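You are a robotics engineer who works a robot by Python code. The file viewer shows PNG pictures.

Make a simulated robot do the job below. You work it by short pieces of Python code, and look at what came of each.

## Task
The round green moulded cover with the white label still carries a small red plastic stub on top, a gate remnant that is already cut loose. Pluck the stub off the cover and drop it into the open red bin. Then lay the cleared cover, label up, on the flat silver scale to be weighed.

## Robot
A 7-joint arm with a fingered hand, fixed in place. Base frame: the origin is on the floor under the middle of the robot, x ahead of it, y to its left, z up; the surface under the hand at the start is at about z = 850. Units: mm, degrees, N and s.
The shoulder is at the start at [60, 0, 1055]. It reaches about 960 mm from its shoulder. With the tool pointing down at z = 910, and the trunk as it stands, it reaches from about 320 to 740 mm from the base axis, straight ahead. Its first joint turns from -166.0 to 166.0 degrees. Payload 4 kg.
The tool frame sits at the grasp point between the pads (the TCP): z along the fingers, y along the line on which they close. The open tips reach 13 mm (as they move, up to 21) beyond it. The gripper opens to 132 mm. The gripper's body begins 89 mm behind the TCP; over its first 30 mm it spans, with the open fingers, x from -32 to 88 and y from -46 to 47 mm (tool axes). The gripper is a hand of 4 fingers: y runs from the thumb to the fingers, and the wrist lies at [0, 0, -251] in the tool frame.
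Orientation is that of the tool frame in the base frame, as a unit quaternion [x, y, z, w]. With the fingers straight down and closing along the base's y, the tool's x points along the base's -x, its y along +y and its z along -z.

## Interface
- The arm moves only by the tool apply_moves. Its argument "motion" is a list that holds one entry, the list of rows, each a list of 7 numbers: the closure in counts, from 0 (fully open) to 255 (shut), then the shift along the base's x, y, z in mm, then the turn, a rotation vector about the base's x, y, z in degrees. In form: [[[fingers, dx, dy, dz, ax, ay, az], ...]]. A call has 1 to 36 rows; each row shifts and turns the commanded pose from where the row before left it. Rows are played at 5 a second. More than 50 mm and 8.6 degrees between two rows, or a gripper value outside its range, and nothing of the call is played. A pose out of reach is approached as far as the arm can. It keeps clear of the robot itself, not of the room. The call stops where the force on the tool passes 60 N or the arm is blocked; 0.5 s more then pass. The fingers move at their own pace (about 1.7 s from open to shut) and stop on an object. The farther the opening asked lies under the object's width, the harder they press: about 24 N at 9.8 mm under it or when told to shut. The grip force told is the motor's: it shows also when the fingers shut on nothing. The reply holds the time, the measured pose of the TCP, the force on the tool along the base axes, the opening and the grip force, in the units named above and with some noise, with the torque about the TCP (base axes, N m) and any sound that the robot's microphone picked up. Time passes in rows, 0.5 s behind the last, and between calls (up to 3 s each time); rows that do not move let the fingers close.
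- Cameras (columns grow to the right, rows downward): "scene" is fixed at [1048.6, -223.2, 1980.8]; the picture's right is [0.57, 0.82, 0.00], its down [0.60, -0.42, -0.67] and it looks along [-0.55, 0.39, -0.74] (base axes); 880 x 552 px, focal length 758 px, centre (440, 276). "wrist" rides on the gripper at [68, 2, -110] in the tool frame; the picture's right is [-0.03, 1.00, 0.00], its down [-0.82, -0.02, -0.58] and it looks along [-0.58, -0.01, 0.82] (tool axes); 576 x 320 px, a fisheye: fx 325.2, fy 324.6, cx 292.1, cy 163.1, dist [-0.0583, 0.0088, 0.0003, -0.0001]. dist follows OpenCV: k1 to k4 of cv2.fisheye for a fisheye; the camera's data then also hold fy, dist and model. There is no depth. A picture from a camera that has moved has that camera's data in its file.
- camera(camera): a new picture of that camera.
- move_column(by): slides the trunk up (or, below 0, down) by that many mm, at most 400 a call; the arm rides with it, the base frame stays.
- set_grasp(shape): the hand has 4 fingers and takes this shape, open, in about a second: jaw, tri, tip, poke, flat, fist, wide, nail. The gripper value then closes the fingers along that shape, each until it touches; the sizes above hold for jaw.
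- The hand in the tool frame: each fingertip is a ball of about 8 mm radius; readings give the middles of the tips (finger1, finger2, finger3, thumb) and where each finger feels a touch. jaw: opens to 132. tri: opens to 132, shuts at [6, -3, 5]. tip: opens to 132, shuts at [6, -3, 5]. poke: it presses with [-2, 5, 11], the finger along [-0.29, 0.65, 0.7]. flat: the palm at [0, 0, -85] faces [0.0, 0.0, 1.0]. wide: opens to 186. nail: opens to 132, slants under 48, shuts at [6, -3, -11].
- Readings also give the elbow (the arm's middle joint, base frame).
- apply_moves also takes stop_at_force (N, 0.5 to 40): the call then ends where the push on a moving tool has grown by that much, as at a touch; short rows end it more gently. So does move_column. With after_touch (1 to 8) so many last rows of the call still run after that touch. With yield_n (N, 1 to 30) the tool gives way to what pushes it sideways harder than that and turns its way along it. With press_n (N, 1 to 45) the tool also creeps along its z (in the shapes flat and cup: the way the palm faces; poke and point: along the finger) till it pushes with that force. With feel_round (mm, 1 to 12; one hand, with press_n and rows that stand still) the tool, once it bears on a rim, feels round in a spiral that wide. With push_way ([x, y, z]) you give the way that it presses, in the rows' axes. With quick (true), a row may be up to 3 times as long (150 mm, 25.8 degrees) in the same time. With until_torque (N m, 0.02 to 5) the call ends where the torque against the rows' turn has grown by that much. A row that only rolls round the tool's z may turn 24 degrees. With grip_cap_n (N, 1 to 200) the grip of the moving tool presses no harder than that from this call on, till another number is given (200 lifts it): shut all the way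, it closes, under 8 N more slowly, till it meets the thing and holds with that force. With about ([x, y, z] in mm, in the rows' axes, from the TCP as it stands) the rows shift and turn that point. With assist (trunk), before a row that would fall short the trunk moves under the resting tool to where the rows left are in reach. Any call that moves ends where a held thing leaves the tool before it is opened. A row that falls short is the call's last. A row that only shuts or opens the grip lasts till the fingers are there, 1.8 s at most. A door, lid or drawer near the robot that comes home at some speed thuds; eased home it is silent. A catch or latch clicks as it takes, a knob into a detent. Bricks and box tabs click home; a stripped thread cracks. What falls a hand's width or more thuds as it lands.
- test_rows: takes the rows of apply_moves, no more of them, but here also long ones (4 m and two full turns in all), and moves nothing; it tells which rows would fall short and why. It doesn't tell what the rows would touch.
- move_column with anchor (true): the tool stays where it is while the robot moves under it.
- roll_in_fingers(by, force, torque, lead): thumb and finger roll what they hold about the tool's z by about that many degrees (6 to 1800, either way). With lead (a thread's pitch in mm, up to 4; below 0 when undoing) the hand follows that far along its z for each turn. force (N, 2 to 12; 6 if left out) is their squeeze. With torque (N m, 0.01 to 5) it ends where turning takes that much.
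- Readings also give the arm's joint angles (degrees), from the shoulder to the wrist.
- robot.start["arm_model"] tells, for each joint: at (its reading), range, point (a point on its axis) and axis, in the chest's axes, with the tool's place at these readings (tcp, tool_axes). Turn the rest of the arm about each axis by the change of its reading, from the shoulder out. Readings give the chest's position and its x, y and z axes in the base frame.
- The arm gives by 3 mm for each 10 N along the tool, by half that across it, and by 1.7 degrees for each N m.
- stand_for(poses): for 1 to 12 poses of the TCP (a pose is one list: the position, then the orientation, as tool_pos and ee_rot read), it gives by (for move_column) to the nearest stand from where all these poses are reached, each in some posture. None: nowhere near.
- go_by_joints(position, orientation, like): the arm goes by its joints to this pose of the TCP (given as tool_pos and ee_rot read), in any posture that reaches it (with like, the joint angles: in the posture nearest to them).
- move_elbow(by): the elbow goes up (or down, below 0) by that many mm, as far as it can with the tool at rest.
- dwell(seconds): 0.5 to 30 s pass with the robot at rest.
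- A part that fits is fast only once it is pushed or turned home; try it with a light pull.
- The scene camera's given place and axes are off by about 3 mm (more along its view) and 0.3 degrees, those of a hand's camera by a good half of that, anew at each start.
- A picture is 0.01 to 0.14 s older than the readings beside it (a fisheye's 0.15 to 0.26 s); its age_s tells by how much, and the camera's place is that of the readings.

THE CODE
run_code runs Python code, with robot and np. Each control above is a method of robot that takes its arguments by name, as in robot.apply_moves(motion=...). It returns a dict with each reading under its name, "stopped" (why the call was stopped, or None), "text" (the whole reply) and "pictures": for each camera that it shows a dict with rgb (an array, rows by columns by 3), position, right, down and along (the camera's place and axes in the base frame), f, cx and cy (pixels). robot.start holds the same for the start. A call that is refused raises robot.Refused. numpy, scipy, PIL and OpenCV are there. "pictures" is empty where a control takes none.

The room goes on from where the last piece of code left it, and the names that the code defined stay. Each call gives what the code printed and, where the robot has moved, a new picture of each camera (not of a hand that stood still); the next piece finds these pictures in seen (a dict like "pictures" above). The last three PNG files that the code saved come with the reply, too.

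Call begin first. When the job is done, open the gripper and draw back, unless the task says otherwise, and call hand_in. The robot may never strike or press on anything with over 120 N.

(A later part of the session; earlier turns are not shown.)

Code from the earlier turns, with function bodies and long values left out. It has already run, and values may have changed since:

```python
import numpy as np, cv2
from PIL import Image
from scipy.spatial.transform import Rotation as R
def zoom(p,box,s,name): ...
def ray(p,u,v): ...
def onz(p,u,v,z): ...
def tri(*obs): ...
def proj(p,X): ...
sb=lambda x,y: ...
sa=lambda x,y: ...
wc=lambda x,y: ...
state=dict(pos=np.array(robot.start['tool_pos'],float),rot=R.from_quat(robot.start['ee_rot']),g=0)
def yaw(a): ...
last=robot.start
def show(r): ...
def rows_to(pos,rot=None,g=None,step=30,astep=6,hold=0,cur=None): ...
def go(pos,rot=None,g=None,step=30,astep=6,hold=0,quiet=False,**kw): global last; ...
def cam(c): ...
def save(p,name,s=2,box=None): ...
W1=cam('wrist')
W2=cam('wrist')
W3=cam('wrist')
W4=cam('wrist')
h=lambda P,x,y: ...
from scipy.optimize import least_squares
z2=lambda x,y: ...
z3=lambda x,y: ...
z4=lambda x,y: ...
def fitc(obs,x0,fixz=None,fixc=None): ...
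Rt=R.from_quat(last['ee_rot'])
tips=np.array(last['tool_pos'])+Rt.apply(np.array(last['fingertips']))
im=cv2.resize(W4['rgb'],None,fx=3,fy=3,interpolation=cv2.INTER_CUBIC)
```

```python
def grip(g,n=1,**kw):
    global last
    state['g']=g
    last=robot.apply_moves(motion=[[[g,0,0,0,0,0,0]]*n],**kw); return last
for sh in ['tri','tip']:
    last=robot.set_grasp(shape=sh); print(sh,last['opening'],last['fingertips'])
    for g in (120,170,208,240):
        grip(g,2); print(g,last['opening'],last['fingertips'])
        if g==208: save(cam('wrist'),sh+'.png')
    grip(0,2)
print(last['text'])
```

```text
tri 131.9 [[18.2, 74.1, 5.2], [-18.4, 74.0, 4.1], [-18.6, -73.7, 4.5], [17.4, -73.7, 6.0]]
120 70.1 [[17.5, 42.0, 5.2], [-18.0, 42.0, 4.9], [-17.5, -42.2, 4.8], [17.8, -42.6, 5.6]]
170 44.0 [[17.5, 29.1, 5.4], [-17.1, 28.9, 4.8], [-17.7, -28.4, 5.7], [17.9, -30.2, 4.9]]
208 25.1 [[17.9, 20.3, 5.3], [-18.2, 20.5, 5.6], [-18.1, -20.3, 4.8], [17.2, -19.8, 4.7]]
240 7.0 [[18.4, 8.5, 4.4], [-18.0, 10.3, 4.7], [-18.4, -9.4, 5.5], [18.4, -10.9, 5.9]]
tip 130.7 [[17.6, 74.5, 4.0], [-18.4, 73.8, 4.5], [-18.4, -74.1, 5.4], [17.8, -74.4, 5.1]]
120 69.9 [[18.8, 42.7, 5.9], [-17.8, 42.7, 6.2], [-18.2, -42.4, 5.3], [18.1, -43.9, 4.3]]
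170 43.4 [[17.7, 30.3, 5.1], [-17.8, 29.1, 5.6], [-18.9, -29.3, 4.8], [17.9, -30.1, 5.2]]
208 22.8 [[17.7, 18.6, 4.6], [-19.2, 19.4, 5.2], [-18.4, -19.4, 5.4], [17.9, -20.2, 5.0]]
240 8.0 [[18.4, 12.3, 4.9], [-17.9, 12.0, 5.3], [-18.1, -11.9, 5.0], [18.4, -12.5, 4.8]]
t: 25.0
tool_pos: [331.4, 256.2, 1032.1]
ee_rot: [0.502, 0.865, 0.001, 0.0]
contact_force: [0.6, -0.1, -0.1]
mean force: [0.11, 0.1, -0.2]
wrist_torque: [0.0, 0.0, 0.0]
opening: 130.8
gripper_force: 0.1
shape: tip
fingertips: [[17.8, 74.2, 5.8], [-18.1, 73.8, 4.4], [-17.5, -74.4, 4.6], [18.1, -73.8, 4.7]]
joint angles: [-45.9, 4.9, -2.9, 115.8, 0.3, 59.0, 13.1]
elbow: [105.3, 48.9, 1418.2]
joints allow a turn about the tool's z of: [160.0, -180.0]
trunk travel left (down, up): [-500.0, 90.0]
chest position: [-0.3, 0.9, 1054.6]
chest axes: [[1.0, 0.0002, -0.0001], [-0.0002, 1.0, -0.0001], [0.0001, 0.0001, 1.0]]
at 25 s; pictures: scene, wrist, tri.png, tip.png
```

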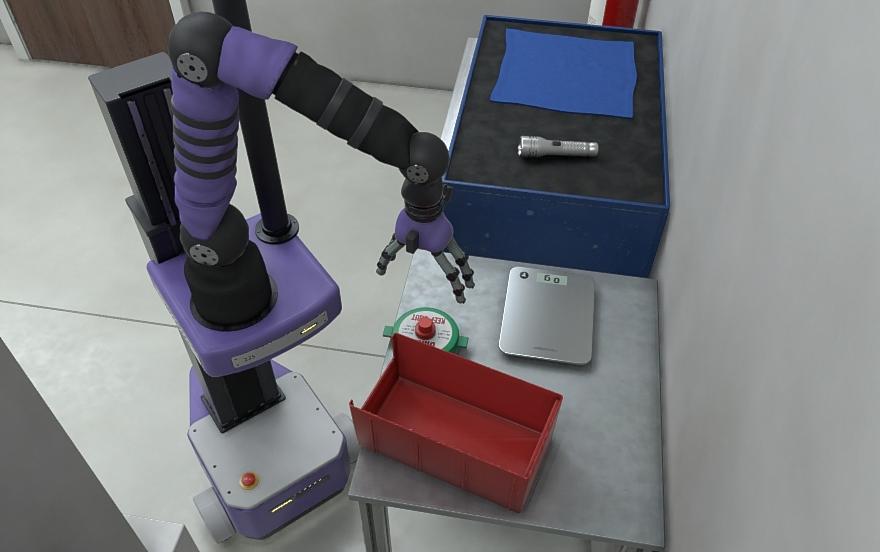

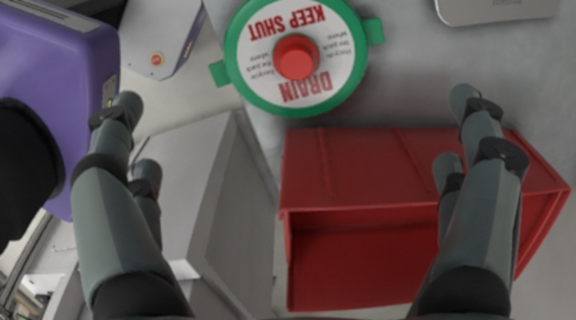

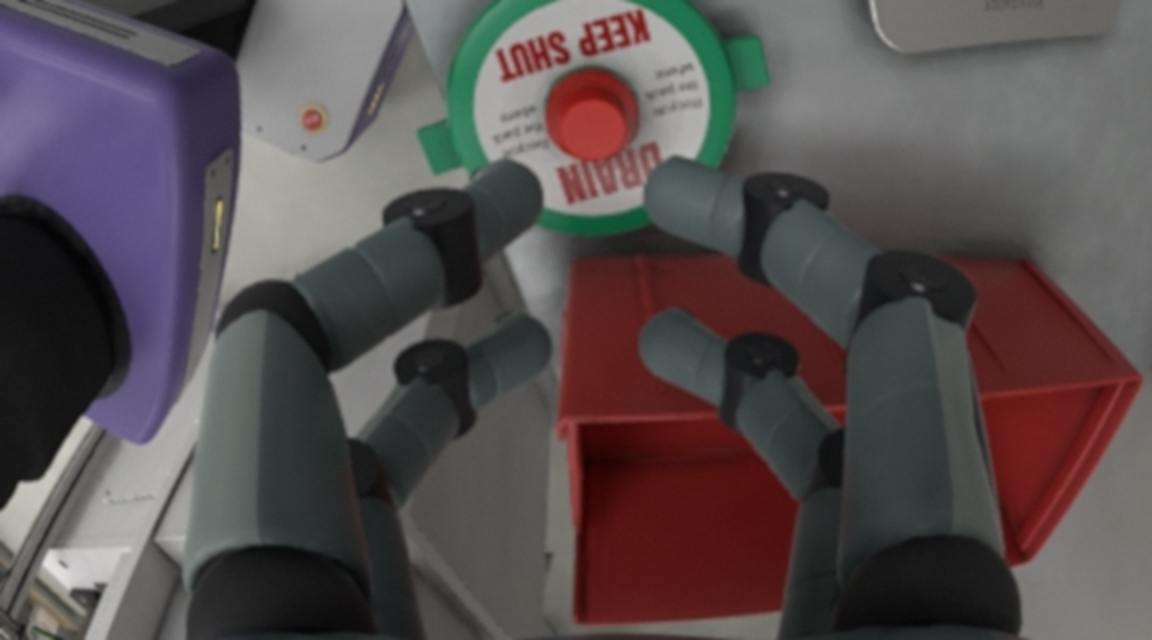

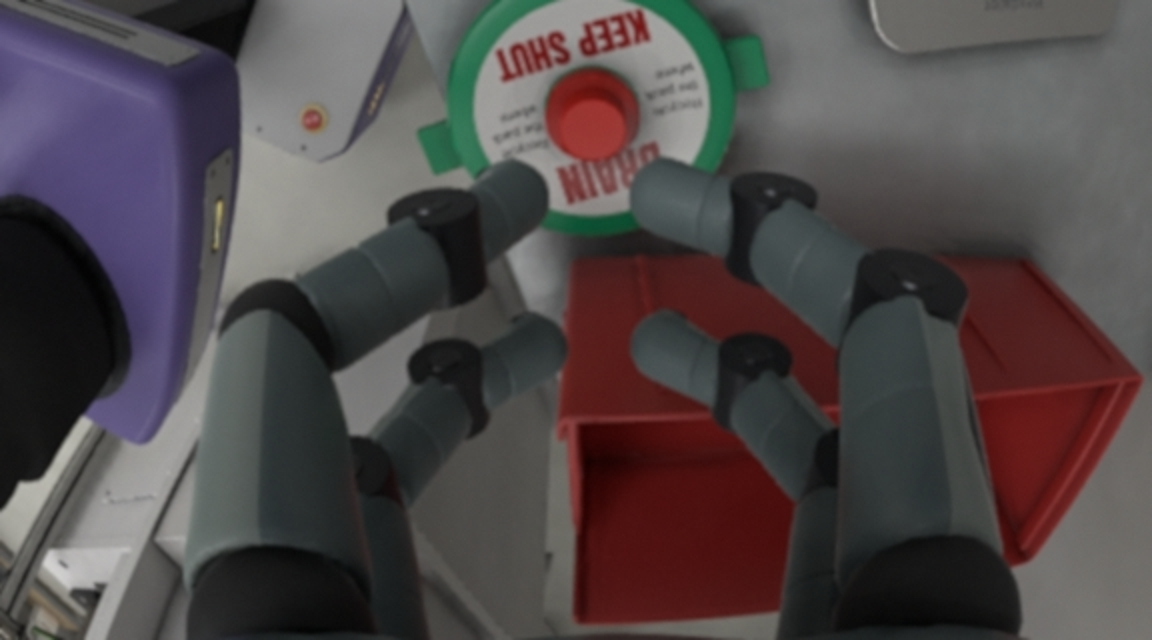

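```python
STUB=np.array([336.9,253.0])
xt=yaw(-60).apply([1,0,0]); yt=yaw(-60).apply([0,1,0])
T=np.array([*(STUB-18*xt[:2]),0])
grip(158,2)
go([T[0],T[1],1000],yaw(-60),step=15,hold=2)
go([T[0],T[1],932],yaw(-60),step=10,hold=3,stop_at_force=5)
def tipsw(r=None):
    r=r or last
    return np.array(r['tool_pos'])+R.from_quat(r['ee_rot']).apply(np.array(r['fingertips']))
print(T,tipsw().round(1))
W5=cam('wrist')
def overlay(P,circs,name,s=4,box=(170,20,420,220),tips=True):
    im=cv2.resize(P['rgb'],None,fx=s,fy=s,interpolation=cv2.INTER_CUBIC)
    a=np.linspace(0,2*np.pi,40)
    for (x,y,z,r) in circs:
        for u,v in proj(P,np.stack([x+r*np.cos(a),y+r*np.sin(a),0*a+z],1)):
            cv2.circle(im,(int((u+.5)*s),int((v+.5)*s)),1,(0,255,255),-1)
    if tips:
        for t,(u,v) in zip(tipsw(),proj(P,tipsw())):
            cv2.circle(im,(int((u+.5)*s),int((v+.5)*s)),int(s*P['f']*8/np.linalg.norm(t-P['position'])),(255,255,0),1)
    Image.fromarray(im[box[1]*s:box[3]*s,box[0]*s:box[2]*s]).save(name)
overlay(W5,[(337.4,253.3,910.3,12.2),(337.4,253.3,882.3,48.8)],'a.png',box=(150,0,440,220))
```

```text
{'stopped': None, 't': 28.4, 'tool_pos': [347.5, 237.6, 999.8], 'ee_rot': [0.503, 0.864, 0.001, 0.0], 'contact_force': [0.0, -0.5, 1.0], 'wrist_torque': [-0.01, -0.02, 0.01], 'opening': 49.6, 'gripper_force': 0.0, 'joint angles': [-43.4, 7.2, -4.3, 119.3, 0.8, 53.3, 9.0]}
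{'stopped': None, 't': 31.9, 'tool_pos': [343.4, 234.8, 931.1], 'ee_rot': [0.498, 0.867, 0.002, 0.001], 'contact_force': [-0.5, -0.2, 0.3], 'wrist_torque': [0.03, 0.0, 0.0], 'opening': 49.6, 'gripper_force': 0.0, 'joint angles': [-46.3, 13.5, -7.4, 125.3, 2.7, 41.2, 6.8]}
[345.9        237.41154273   0.        ] [[363.8 266.8 926.7]
 [381.2 236.  925.8]
 [324.4 202.8 925.8]
 [306.2 233.7 924.9]]
at 32 s; pictures: scene, wrist, a.png
```

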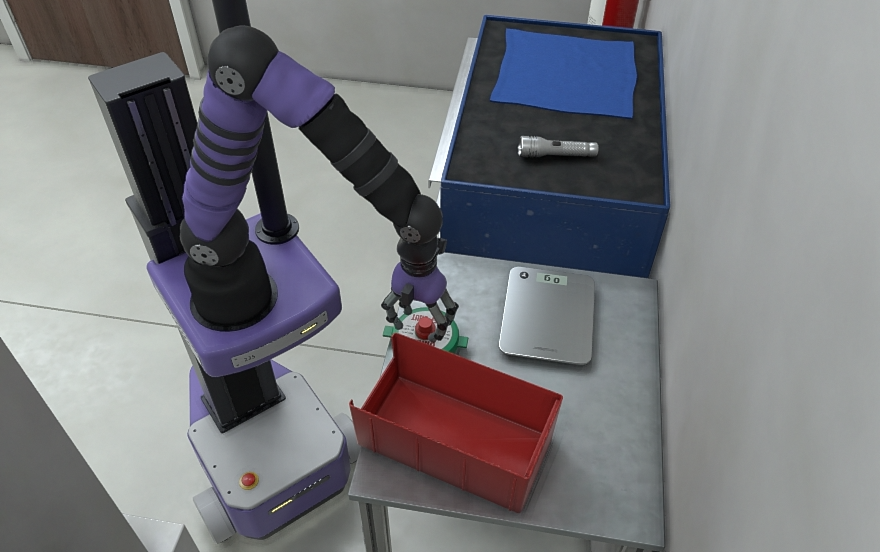

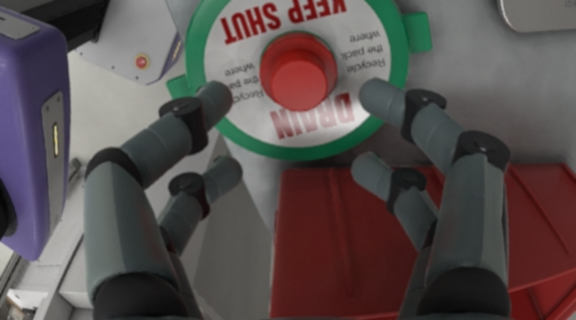

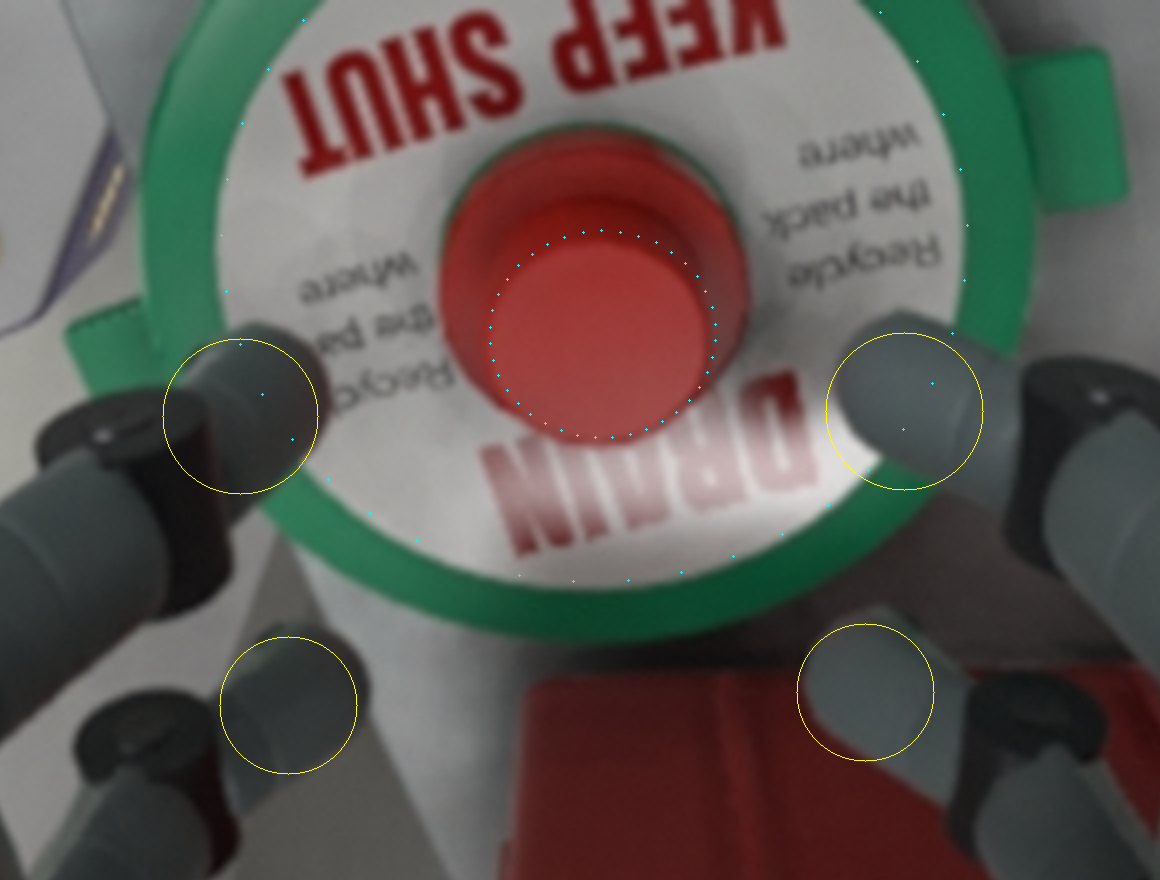

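```python
def rel(d,rv=(0,0,0),n=1,hold=2,g=None,quiet=False,**kw):
    global last
    g=state['g'] if g is None else g; state['g']=g
    rows=[[g,*[float(x)/n for x in d],*[float(x)/n for x in rv]]]*n+[[g,0,0,0,0,0,0]]*hold
    last=robot.apply_moves(motion=[rows],**kw)
    if not quiet: show(last)
    return last
rel([1.8,0.3,-22.5],n=5,hold=3,g=170,stop_at_force=4)
print(tipsw().round(1), tipsw()[[0,3]].mean(0))
W6=cam('wrist')
overlay(W6,[(337.4,253.3,910.3,12.2),(337.4,253.3,882.3,48.8),(337.4,253.3,903,12.2)],'a.png',box=(150,0,440,220))
save(cam('scene'),'b.png',8,(370,270,490,370))
```

```text
{'stopped': None, 't': 33.7, 'tool_pos': [346.0, 235.3, 908.3], 'ee_rot': [0.498, 0.867, 0.002, 0.001], 'contact_force': [-0.8, -0.6, -0.3], 'wrist_torque': [0.0, -0.01, 0.0], 'opening': 43.9, 'gripper_force': 0.1, 'joint angles': [-45.7, 16.2, -7.1, 126.3, 3.3, 37.4, 6.1]}
[[361.9 266.8 903.5]
 [381.  234.7 903.1]
 [330.  205.5 902.9]
 [311.6 235.2 903. ]] [336.73736018 251.02639677 903.2543139 ]
at 34 s; pictures: scene, wrist, a.png, b.png
```

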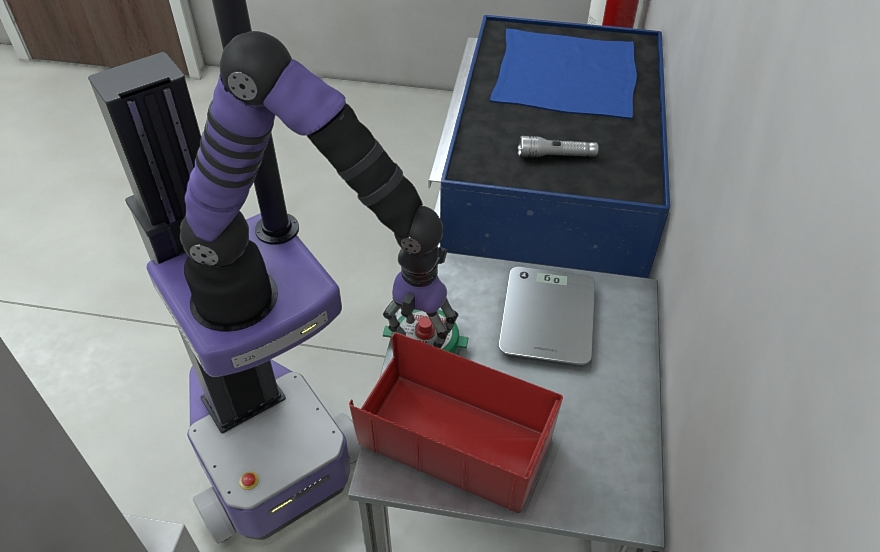

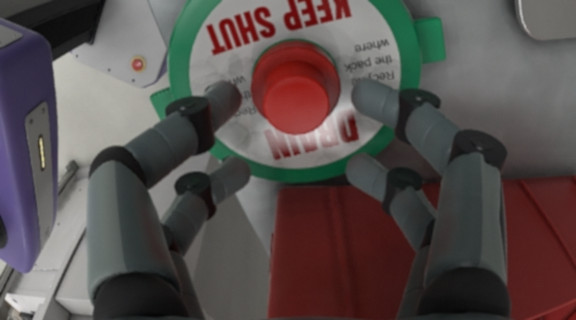

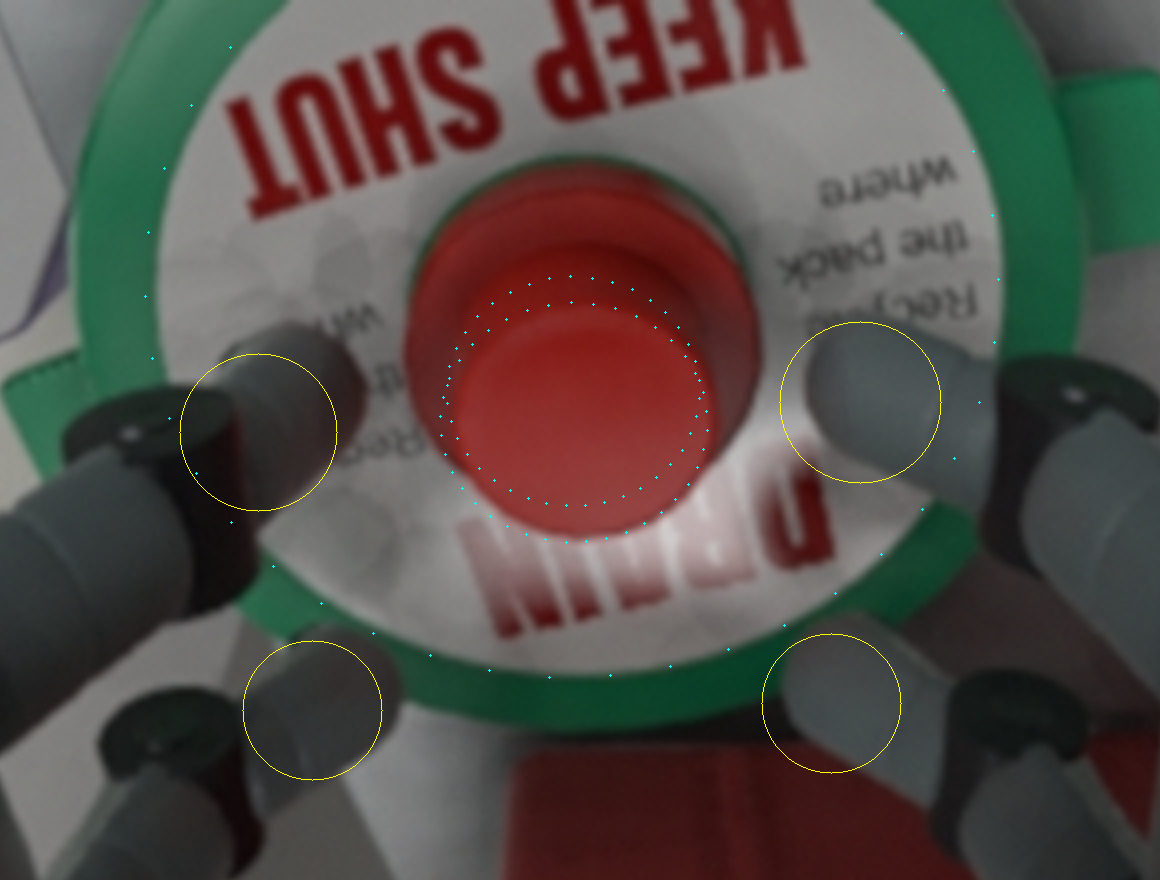

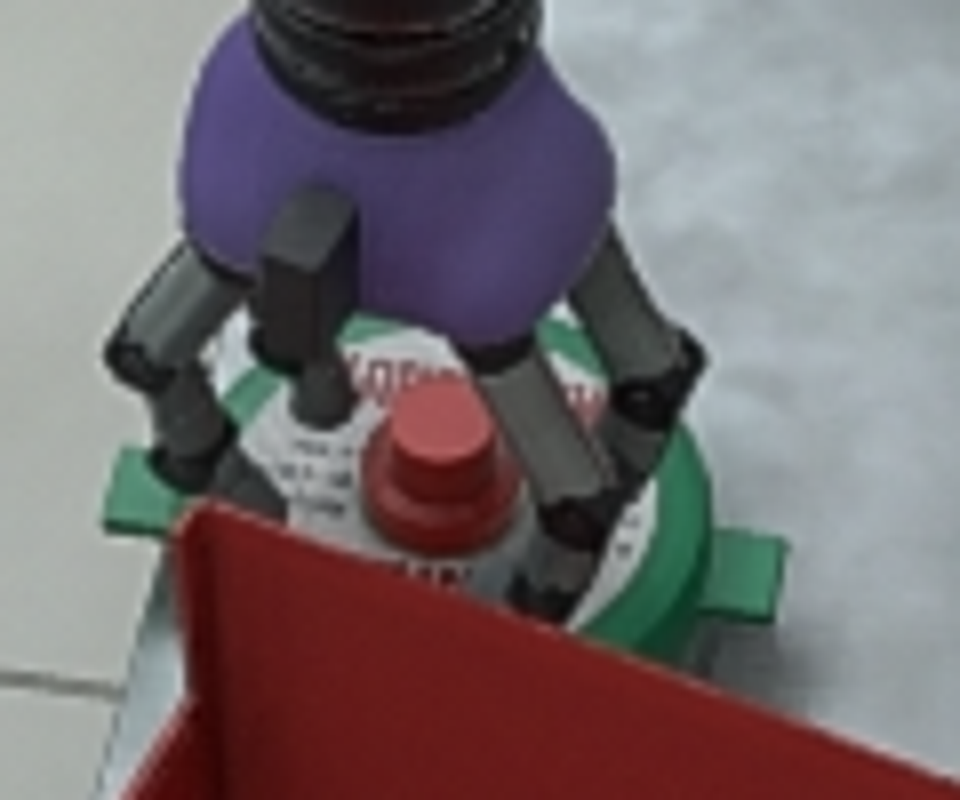

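```python
grip(195,2,grip_cap_n=7); show(last)
grip(255,4,grip_cap_n=7); print(last['text'])
W7=cam('wrist'); save(W7,'a.png',4,(150,0,440,220))
```

```text
{'stopped': None, 't': 34.9, 'tool_pos': [346.0, 235.3, 908.3], 'ee_rot': [0.498, 0.867, 0.002, 0.001], 'contact_force': [0.2, 0.5, 0.3], 'wrist_torque': [0.0, -0.01, 0.02], 'opening': 30.1, 'gripper_force': 0.1, 'joint angles': [-45.7, 16.2, -7.1, 126.3, 3.3, 37.4, 6.1]}
t: 36.4
tool_pos: [346.0, 235.3, 908.4]
ee_rot: [0.498, 0.867, 0.002, 0.001]
contact_force: [1.0, 0.9, -0.1]
mean force: [-0.13, -0.13, 0.59]
wrist_torque: [0.01, 0.04, 0.03]
opening: 13.6
gripper_force: 6.7
shape: tip
fingertips: [[18.0, 19.8, 5.2], [-18.2, 7.6, 4.9], [-17.7, -5.4, 5.1], [18.2, -18.7, 4.7]]
touch: [[16.5, 18.0, 12.6], -, -, [19.5, -12.9, 7.7]]
joint angles: [-45.7, 16.2, -7.1, 126.3, 3.3, 37.4, 6.1]
elbow: [159.9, 97.5, 1398.1]
joints allow a turn about the tool's z of: [230.0, -240.0]
trunk travel left (down, up): [-500.0, 90.0]
chest position: [-0.2, 0.9, 1054.5]
chest axes: [[1.0, 0.0002, -0.0001], [-0.0002, 1.0, -0.0001], [0.0001, 0.0001, 1.0]]
at 36 s; pictures: scene, wrist, a.png
```

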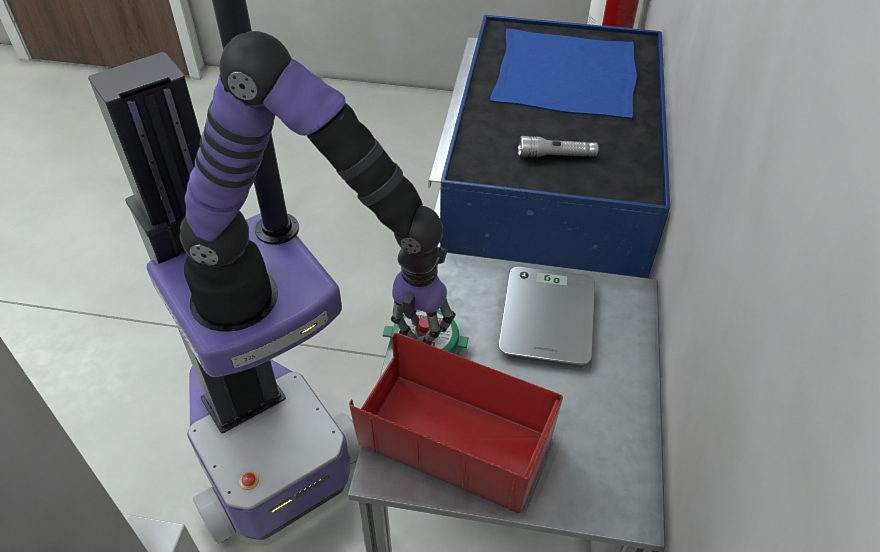

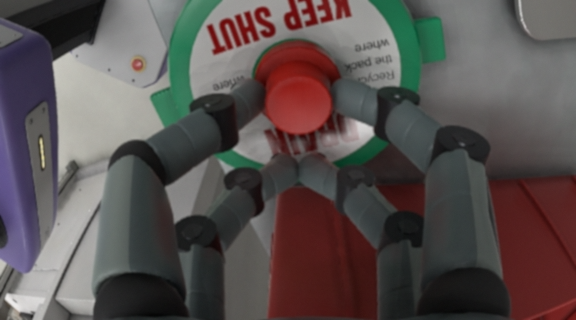

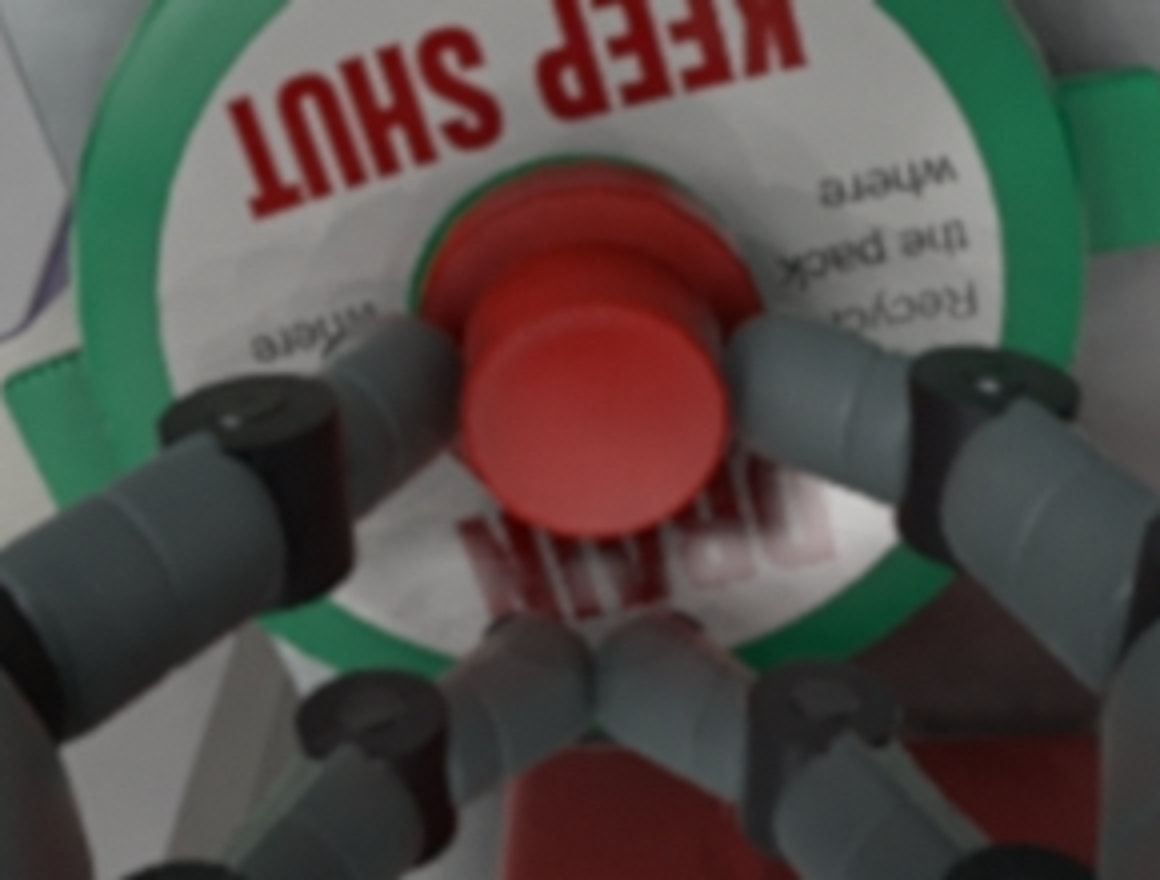

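```python
rel([0,0,8],n=4,hold=3); print(last['fingertips'],last.get('touch'),last.get('mean force'))
save(cam('wrist'),'a.png',3,(150,0,440,220))
rel([0,0,24],n=4,hold=3); print(last['fingertips'],last.get('touch'),last.get('mean force'))
save(cam('wrist'),'b.png',3,(150,0,440,220))
save(cam('scene'),'c.png',8,(370,270,490,370))
```

```text
{'stopped': None, 't': 38.0, 'tool_pos': [346.4, 235.4, 917.2], 'ee_rot': [0.498, 0.867, 0.002, 0.001], 'contact_force': [0.8, -0.5, 0.1], 'wrist_torque': [0.02, 0.01, 0.01], 'opening': 12.8, 'gripper_force': 7.0, 'joint angles': [-45.7, 15.2, -7.1, 125.8, 3.0, 39.0, 6.3]}
[[18.0, 19.7, 6.2], [-18.1, 5.5, 4.7], [-17.4, -4.5, 4.7], [18.0, -17.7, 4.6]] [[17.5, 17.7, 12.1], None, None, [19.5, -12.9, 7.4]] [0.09, -0.23, -0.2]
{'stopped': None, 't': 39.5, 'tool_pos': [346.3, 236.9, 940.9], 'ee_rot': [0.498, 0.867, 0.002, 0.001], 'contact_force': [0.1, -0.1, 1.0], 'wrist_torque': [0.02, -0.01, 0.0], 'opening': 12.8, 'gripper_force': 7.2, 'joint angles': [-46.0, 12.8, -7.1, 124.1, 2.4, 43.0, 7.1]}
[[18.0, 19.7, 6.2], [-18.1, 5.5, 4.7], [-17.4, -4.5, 4.7], [18.0, -17.7, 4.6]] [[17.0, 18.1, 11.8], None, None, [19.3, -13.3, 6.8]] [-0.53, 0.01, 0.15]
at 40 s; pictures: scene, wrist, a.png, b.png, c.png
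```

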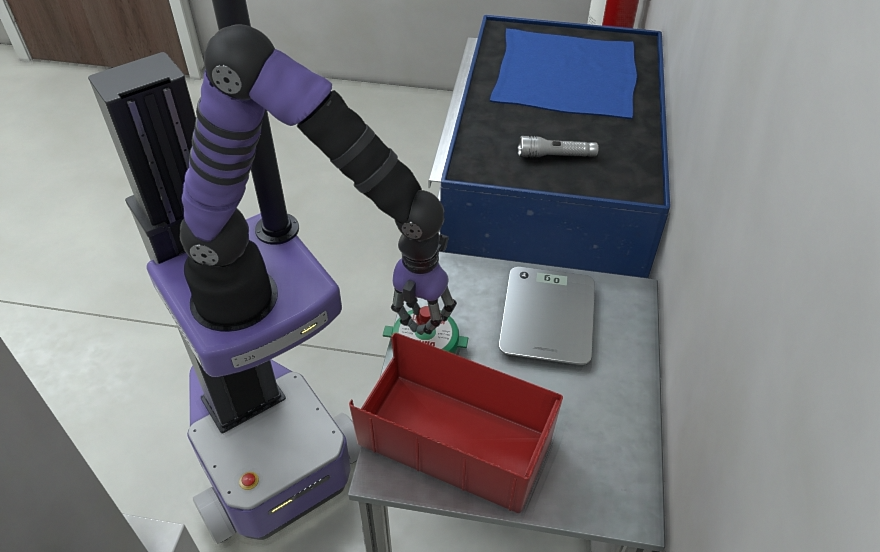

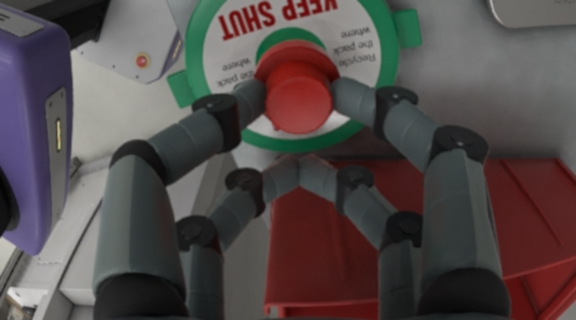

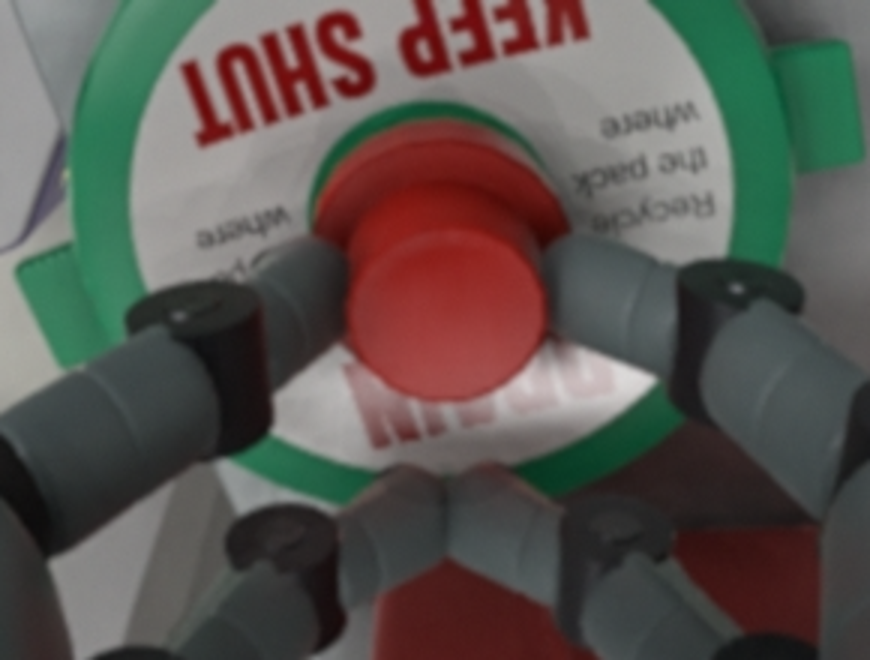

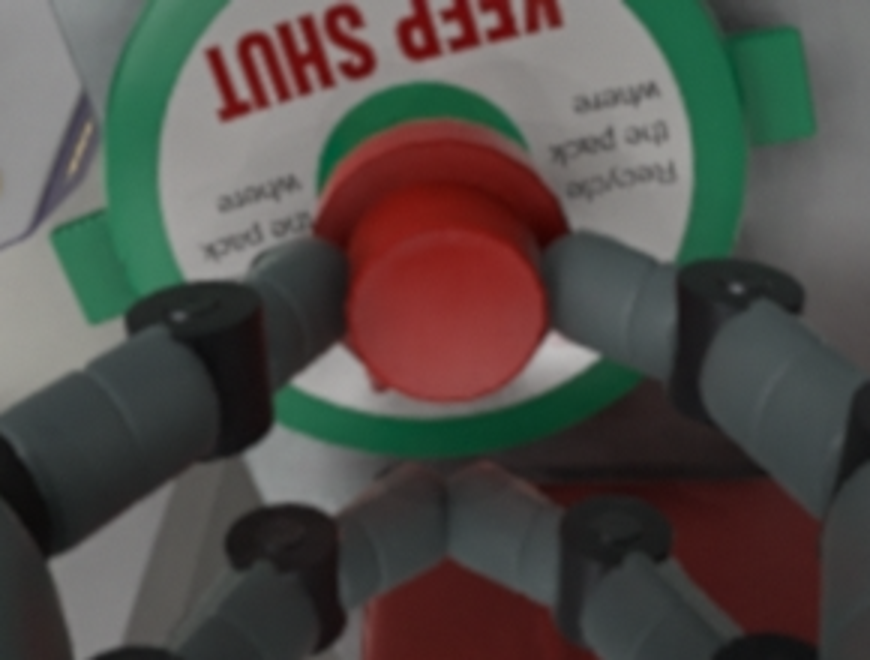

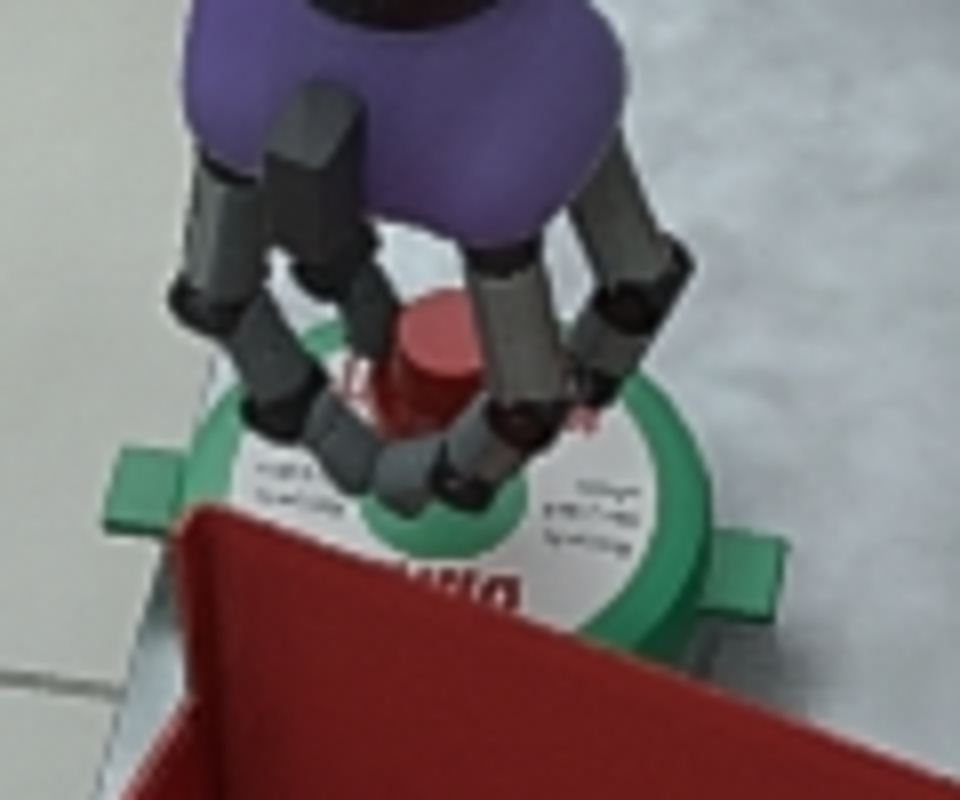

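```python
rel([0,0,105],n=7,hold=1)
go([532,174,1045],yaw(-60),step=18,hold=3)
print(last['fingertips'],last.get('touch'))
W8=cam('wrist'); save(W8,'a.png',2)
save(cam('scene'),'b.png',3,(340,200,640,530))
```

```text
{'stopped': None, 't': 41.3, 'tool_pos': [344.6, 234.9, 1043.3], 'ee_rot': [0.498, 0.867, -0.003, 0.0], 'contact_force': [-0.6, 0.3, 0.6], 'wrist_torque': [-0.03, 0.02, 0.01], 'opening': 12.8, 'gripper_force': 6.5, 'joint angles': [-45.9, 3.8, -6.6, 114.8, 0.4, 61.6, 8.9]}
{'stopped': None, 't': 44.2, 'tool_pos': [532.2, 175.1, 1046.9], 'ee_rot': [0.498, 0.867, 0.001, -0.002], 'contact_force': [0.2, -0.6, -0.1], 'wrist_torque': [0.01, 0.04, -0.04], 'opening': 12.9, 'gripper_force': 6.4, 'joint angles': [-28.9, 23.6, -11.9, 87.4, 5.2, 69.5, -14.1]}
[[17.5, 19.7, 5.7], [-18.1, 5.5, 4.7], [-17.4, -4.5, 4.7], [18.1, -18.6, 6.1]] [[17.7, 17.9, 11.7], None, None, [19.2, -14.8, 6.9]]
at 44 s; pictures: scene, wrist, a.png, b.png
```

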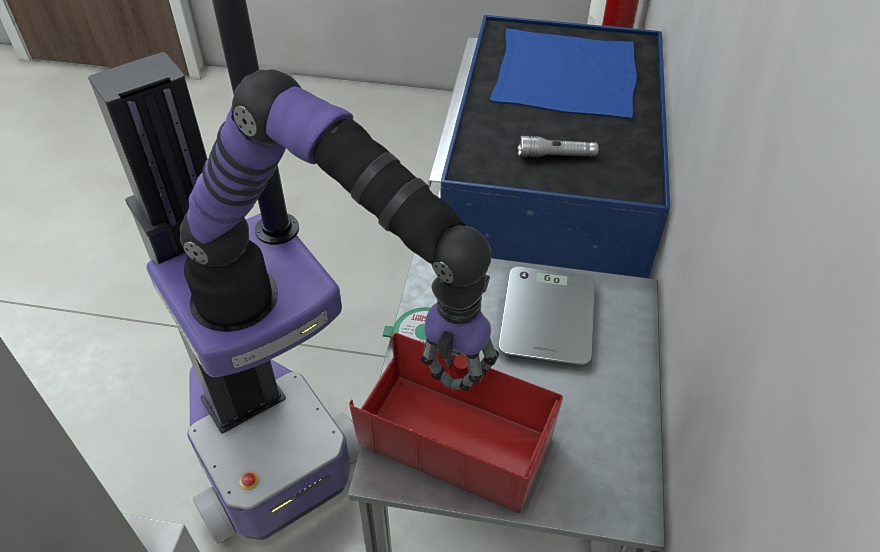

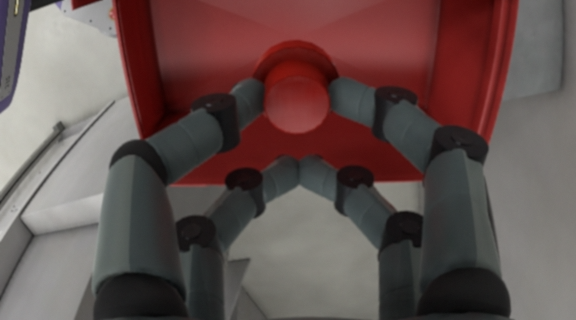

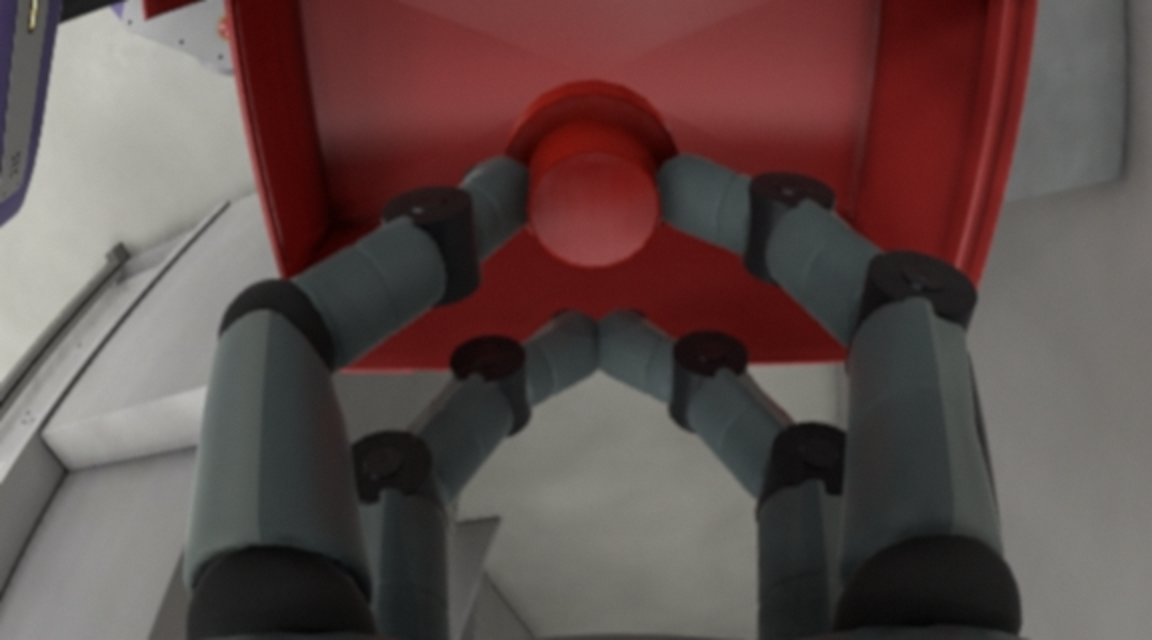

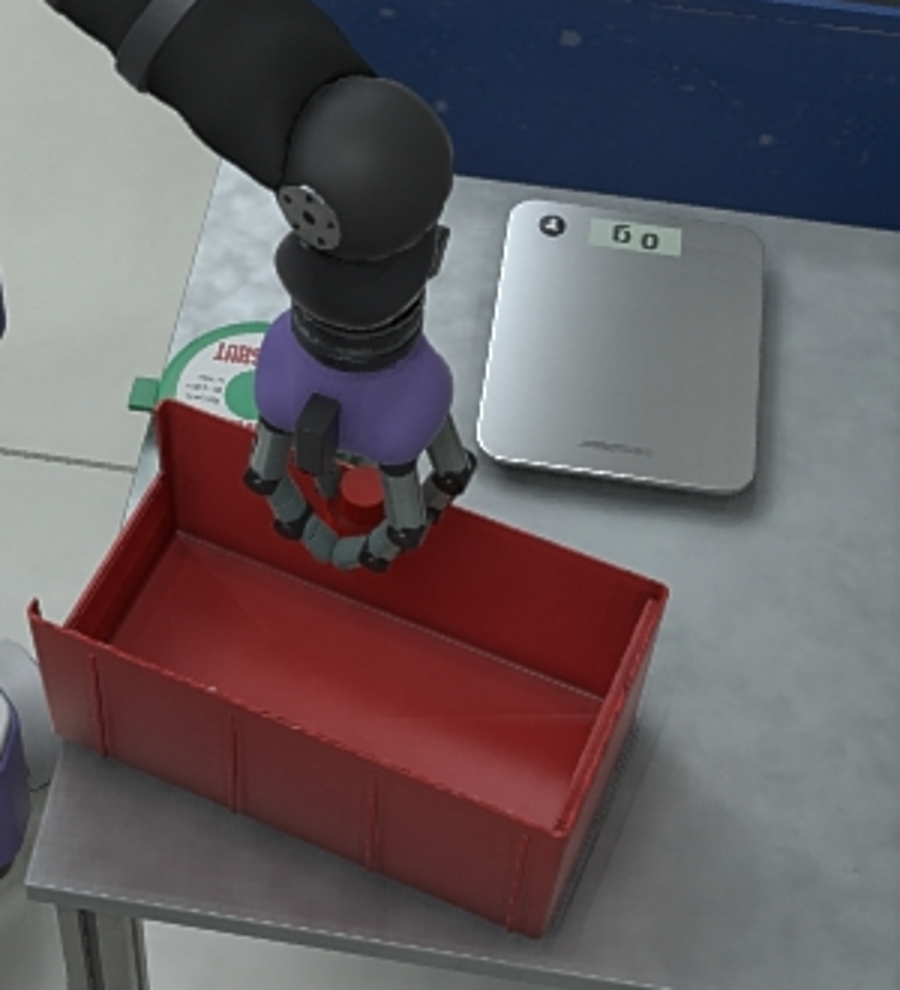

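```python
print('far rim',onz(*h(W8,400,370),975).round(),onz(*h(W8,800,364),975).round())
rel([0,0,-70],n=5,hold=0)
rel([0,0,-70],n=7,hold=2,stop_at_force=4)
save(cam('scene'),'b.png',3,(340,200,640,530))
```

```text
far rim [509.  74. 975.] [638. 148. 975.]
{'stopped': None, 't': 45.6, 'tool_pos': [531.4, 175.8, 975.4], 'ee_rot': [0.498, 0.867, 0.001, -0.002], 'contact_force': [0.5, 0.2, 0.0], 'wrist_torque': [0.03, -0.01, -0.03], 'opening': 12.9, 'gripper_force': 7.5, 'joint angles': [-29.7, 27.4, -12.8, 94.3, 7.0, 59.0, -15.6]}
{'stopped': None, 't': 49.0, 'tool_pos': [532.1, 177.9, 907.5], 'ee_rot': [0.498, 0.867, 0.001, -0.002], 'contact_force': [0.0, 0.1, -0.3], 'wrist_torque': [0.01, -0.05, -0.02], 'opening': 12.9, 'gripper_force': 6.4, 'joint angles': [-28.8, 32.7, -11.4, 98.6, 8.3, 49.4, -16.5]}
at 49 s; pictures: scene, wrist, b.png
```

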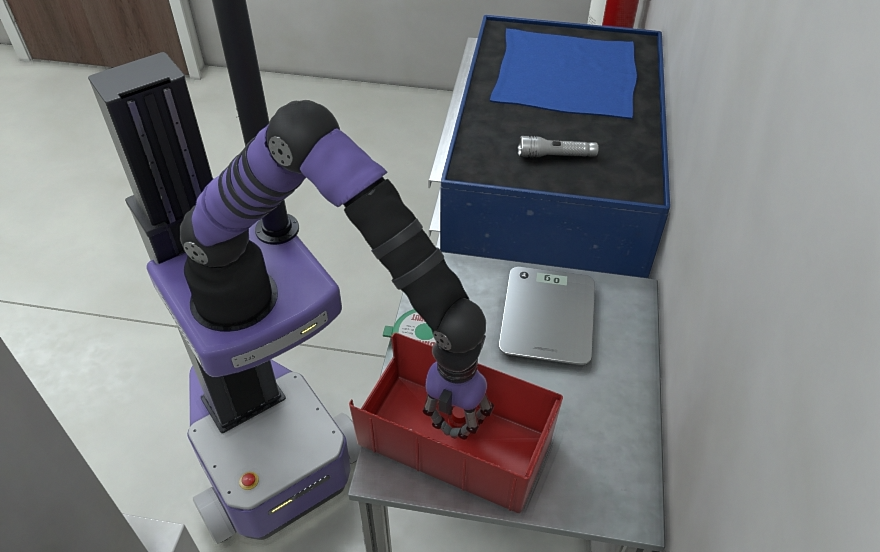

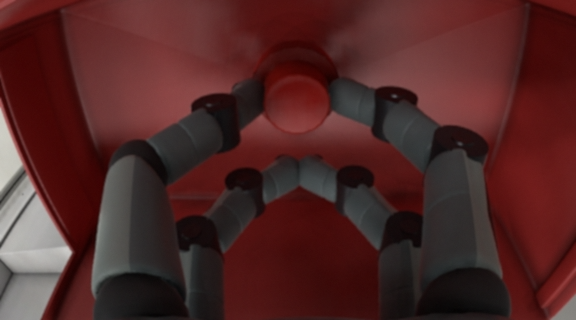

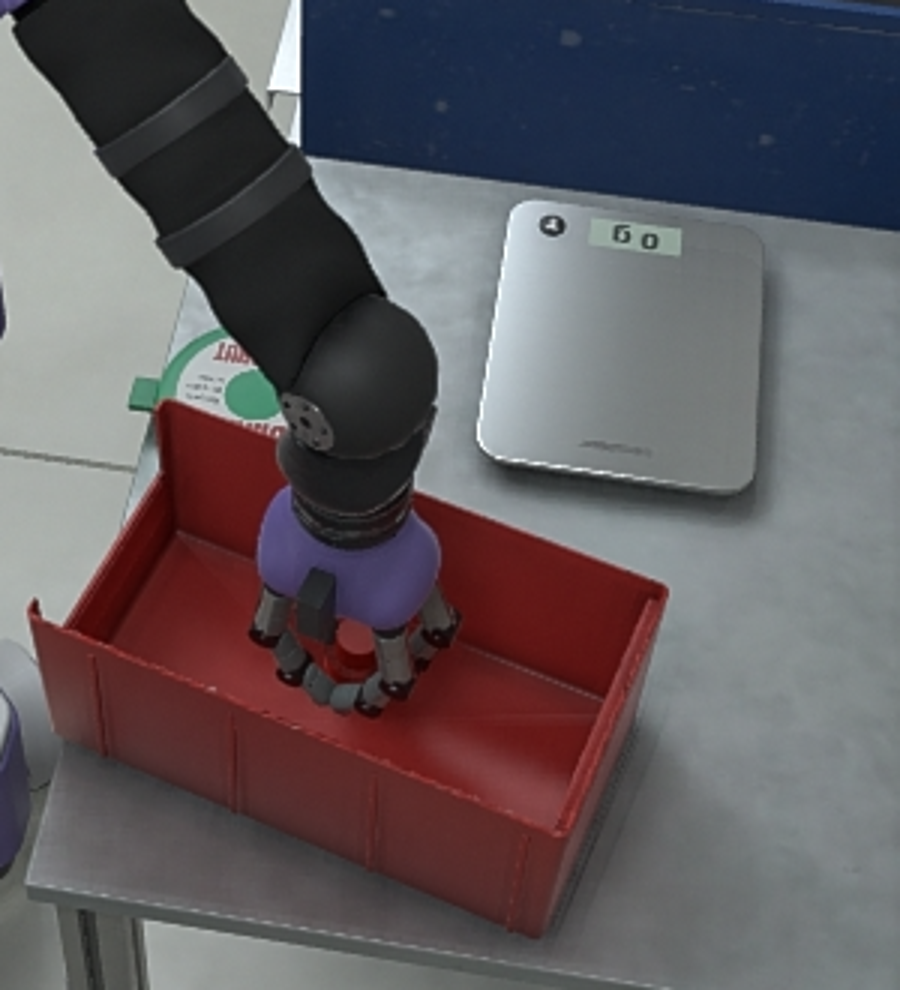

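```python
grip(150,3); print(last['text'])
save(cam('wrist'),'a.png',2)
rel([0,0,140],n=7,hold=2)
save(cam('scene'),'b.png',3,(340,200,640,530))
```

```text
t: 50.8
tool_pos: [532.2, 177.8, 907.6]
ee_rot: [0.498, 0.867, 0.001, -0.002]
contact_force: [-0.1, 0.0, -1.0]
mean force: [-0.18, 0.03, 0.1]
wrist_torque: [0.04, -0.01, -0.01]
opening: 55.3
gripper_force: 0.0
shape: tip
fingertips: [[17.7, 36.1, 5.7], [-18.0, 34.0, 5.3], [-17.7, -35.9, 5.0], [17.9, -35.7, 5.3]]
joint angles: [-28.7, 32.7, -11.4, 98.6, 8.3, 49.4, -16.6]
elbow: [265.9, 103.3, 1345.9]
joints allow a turn about the tool's z of: [230.0, -210.0]
trunk travel left (down, up): [-500.0, 90.0]
chest position: [-0.2, 0.9, 1054.4]
chest axes: [[1.0, 0.0002, -0.0002], [-0.0002, 1.0, -0.0001], [0.0002, 0.0001, 1.0]]
{'stopped': None, 't': 53.0, 'tool_pos': [532.9, 179.3, 1050.4], 'ee_rot': [0.498, 0.867, 0.001, 0.0], 'contact_force': [0.1, 0.1, 0.0], 'wrist_torque': [0.01, 0.04, 0.0], 'opening': 55.3, 'gripper_force': 0.0, 'joint angles': [-29.2, 23.7, -11.9, 86.8, 5.3, 69.9, -13.8]}
at 53 s; pictures: scene, wrist, a.png, b.png
```

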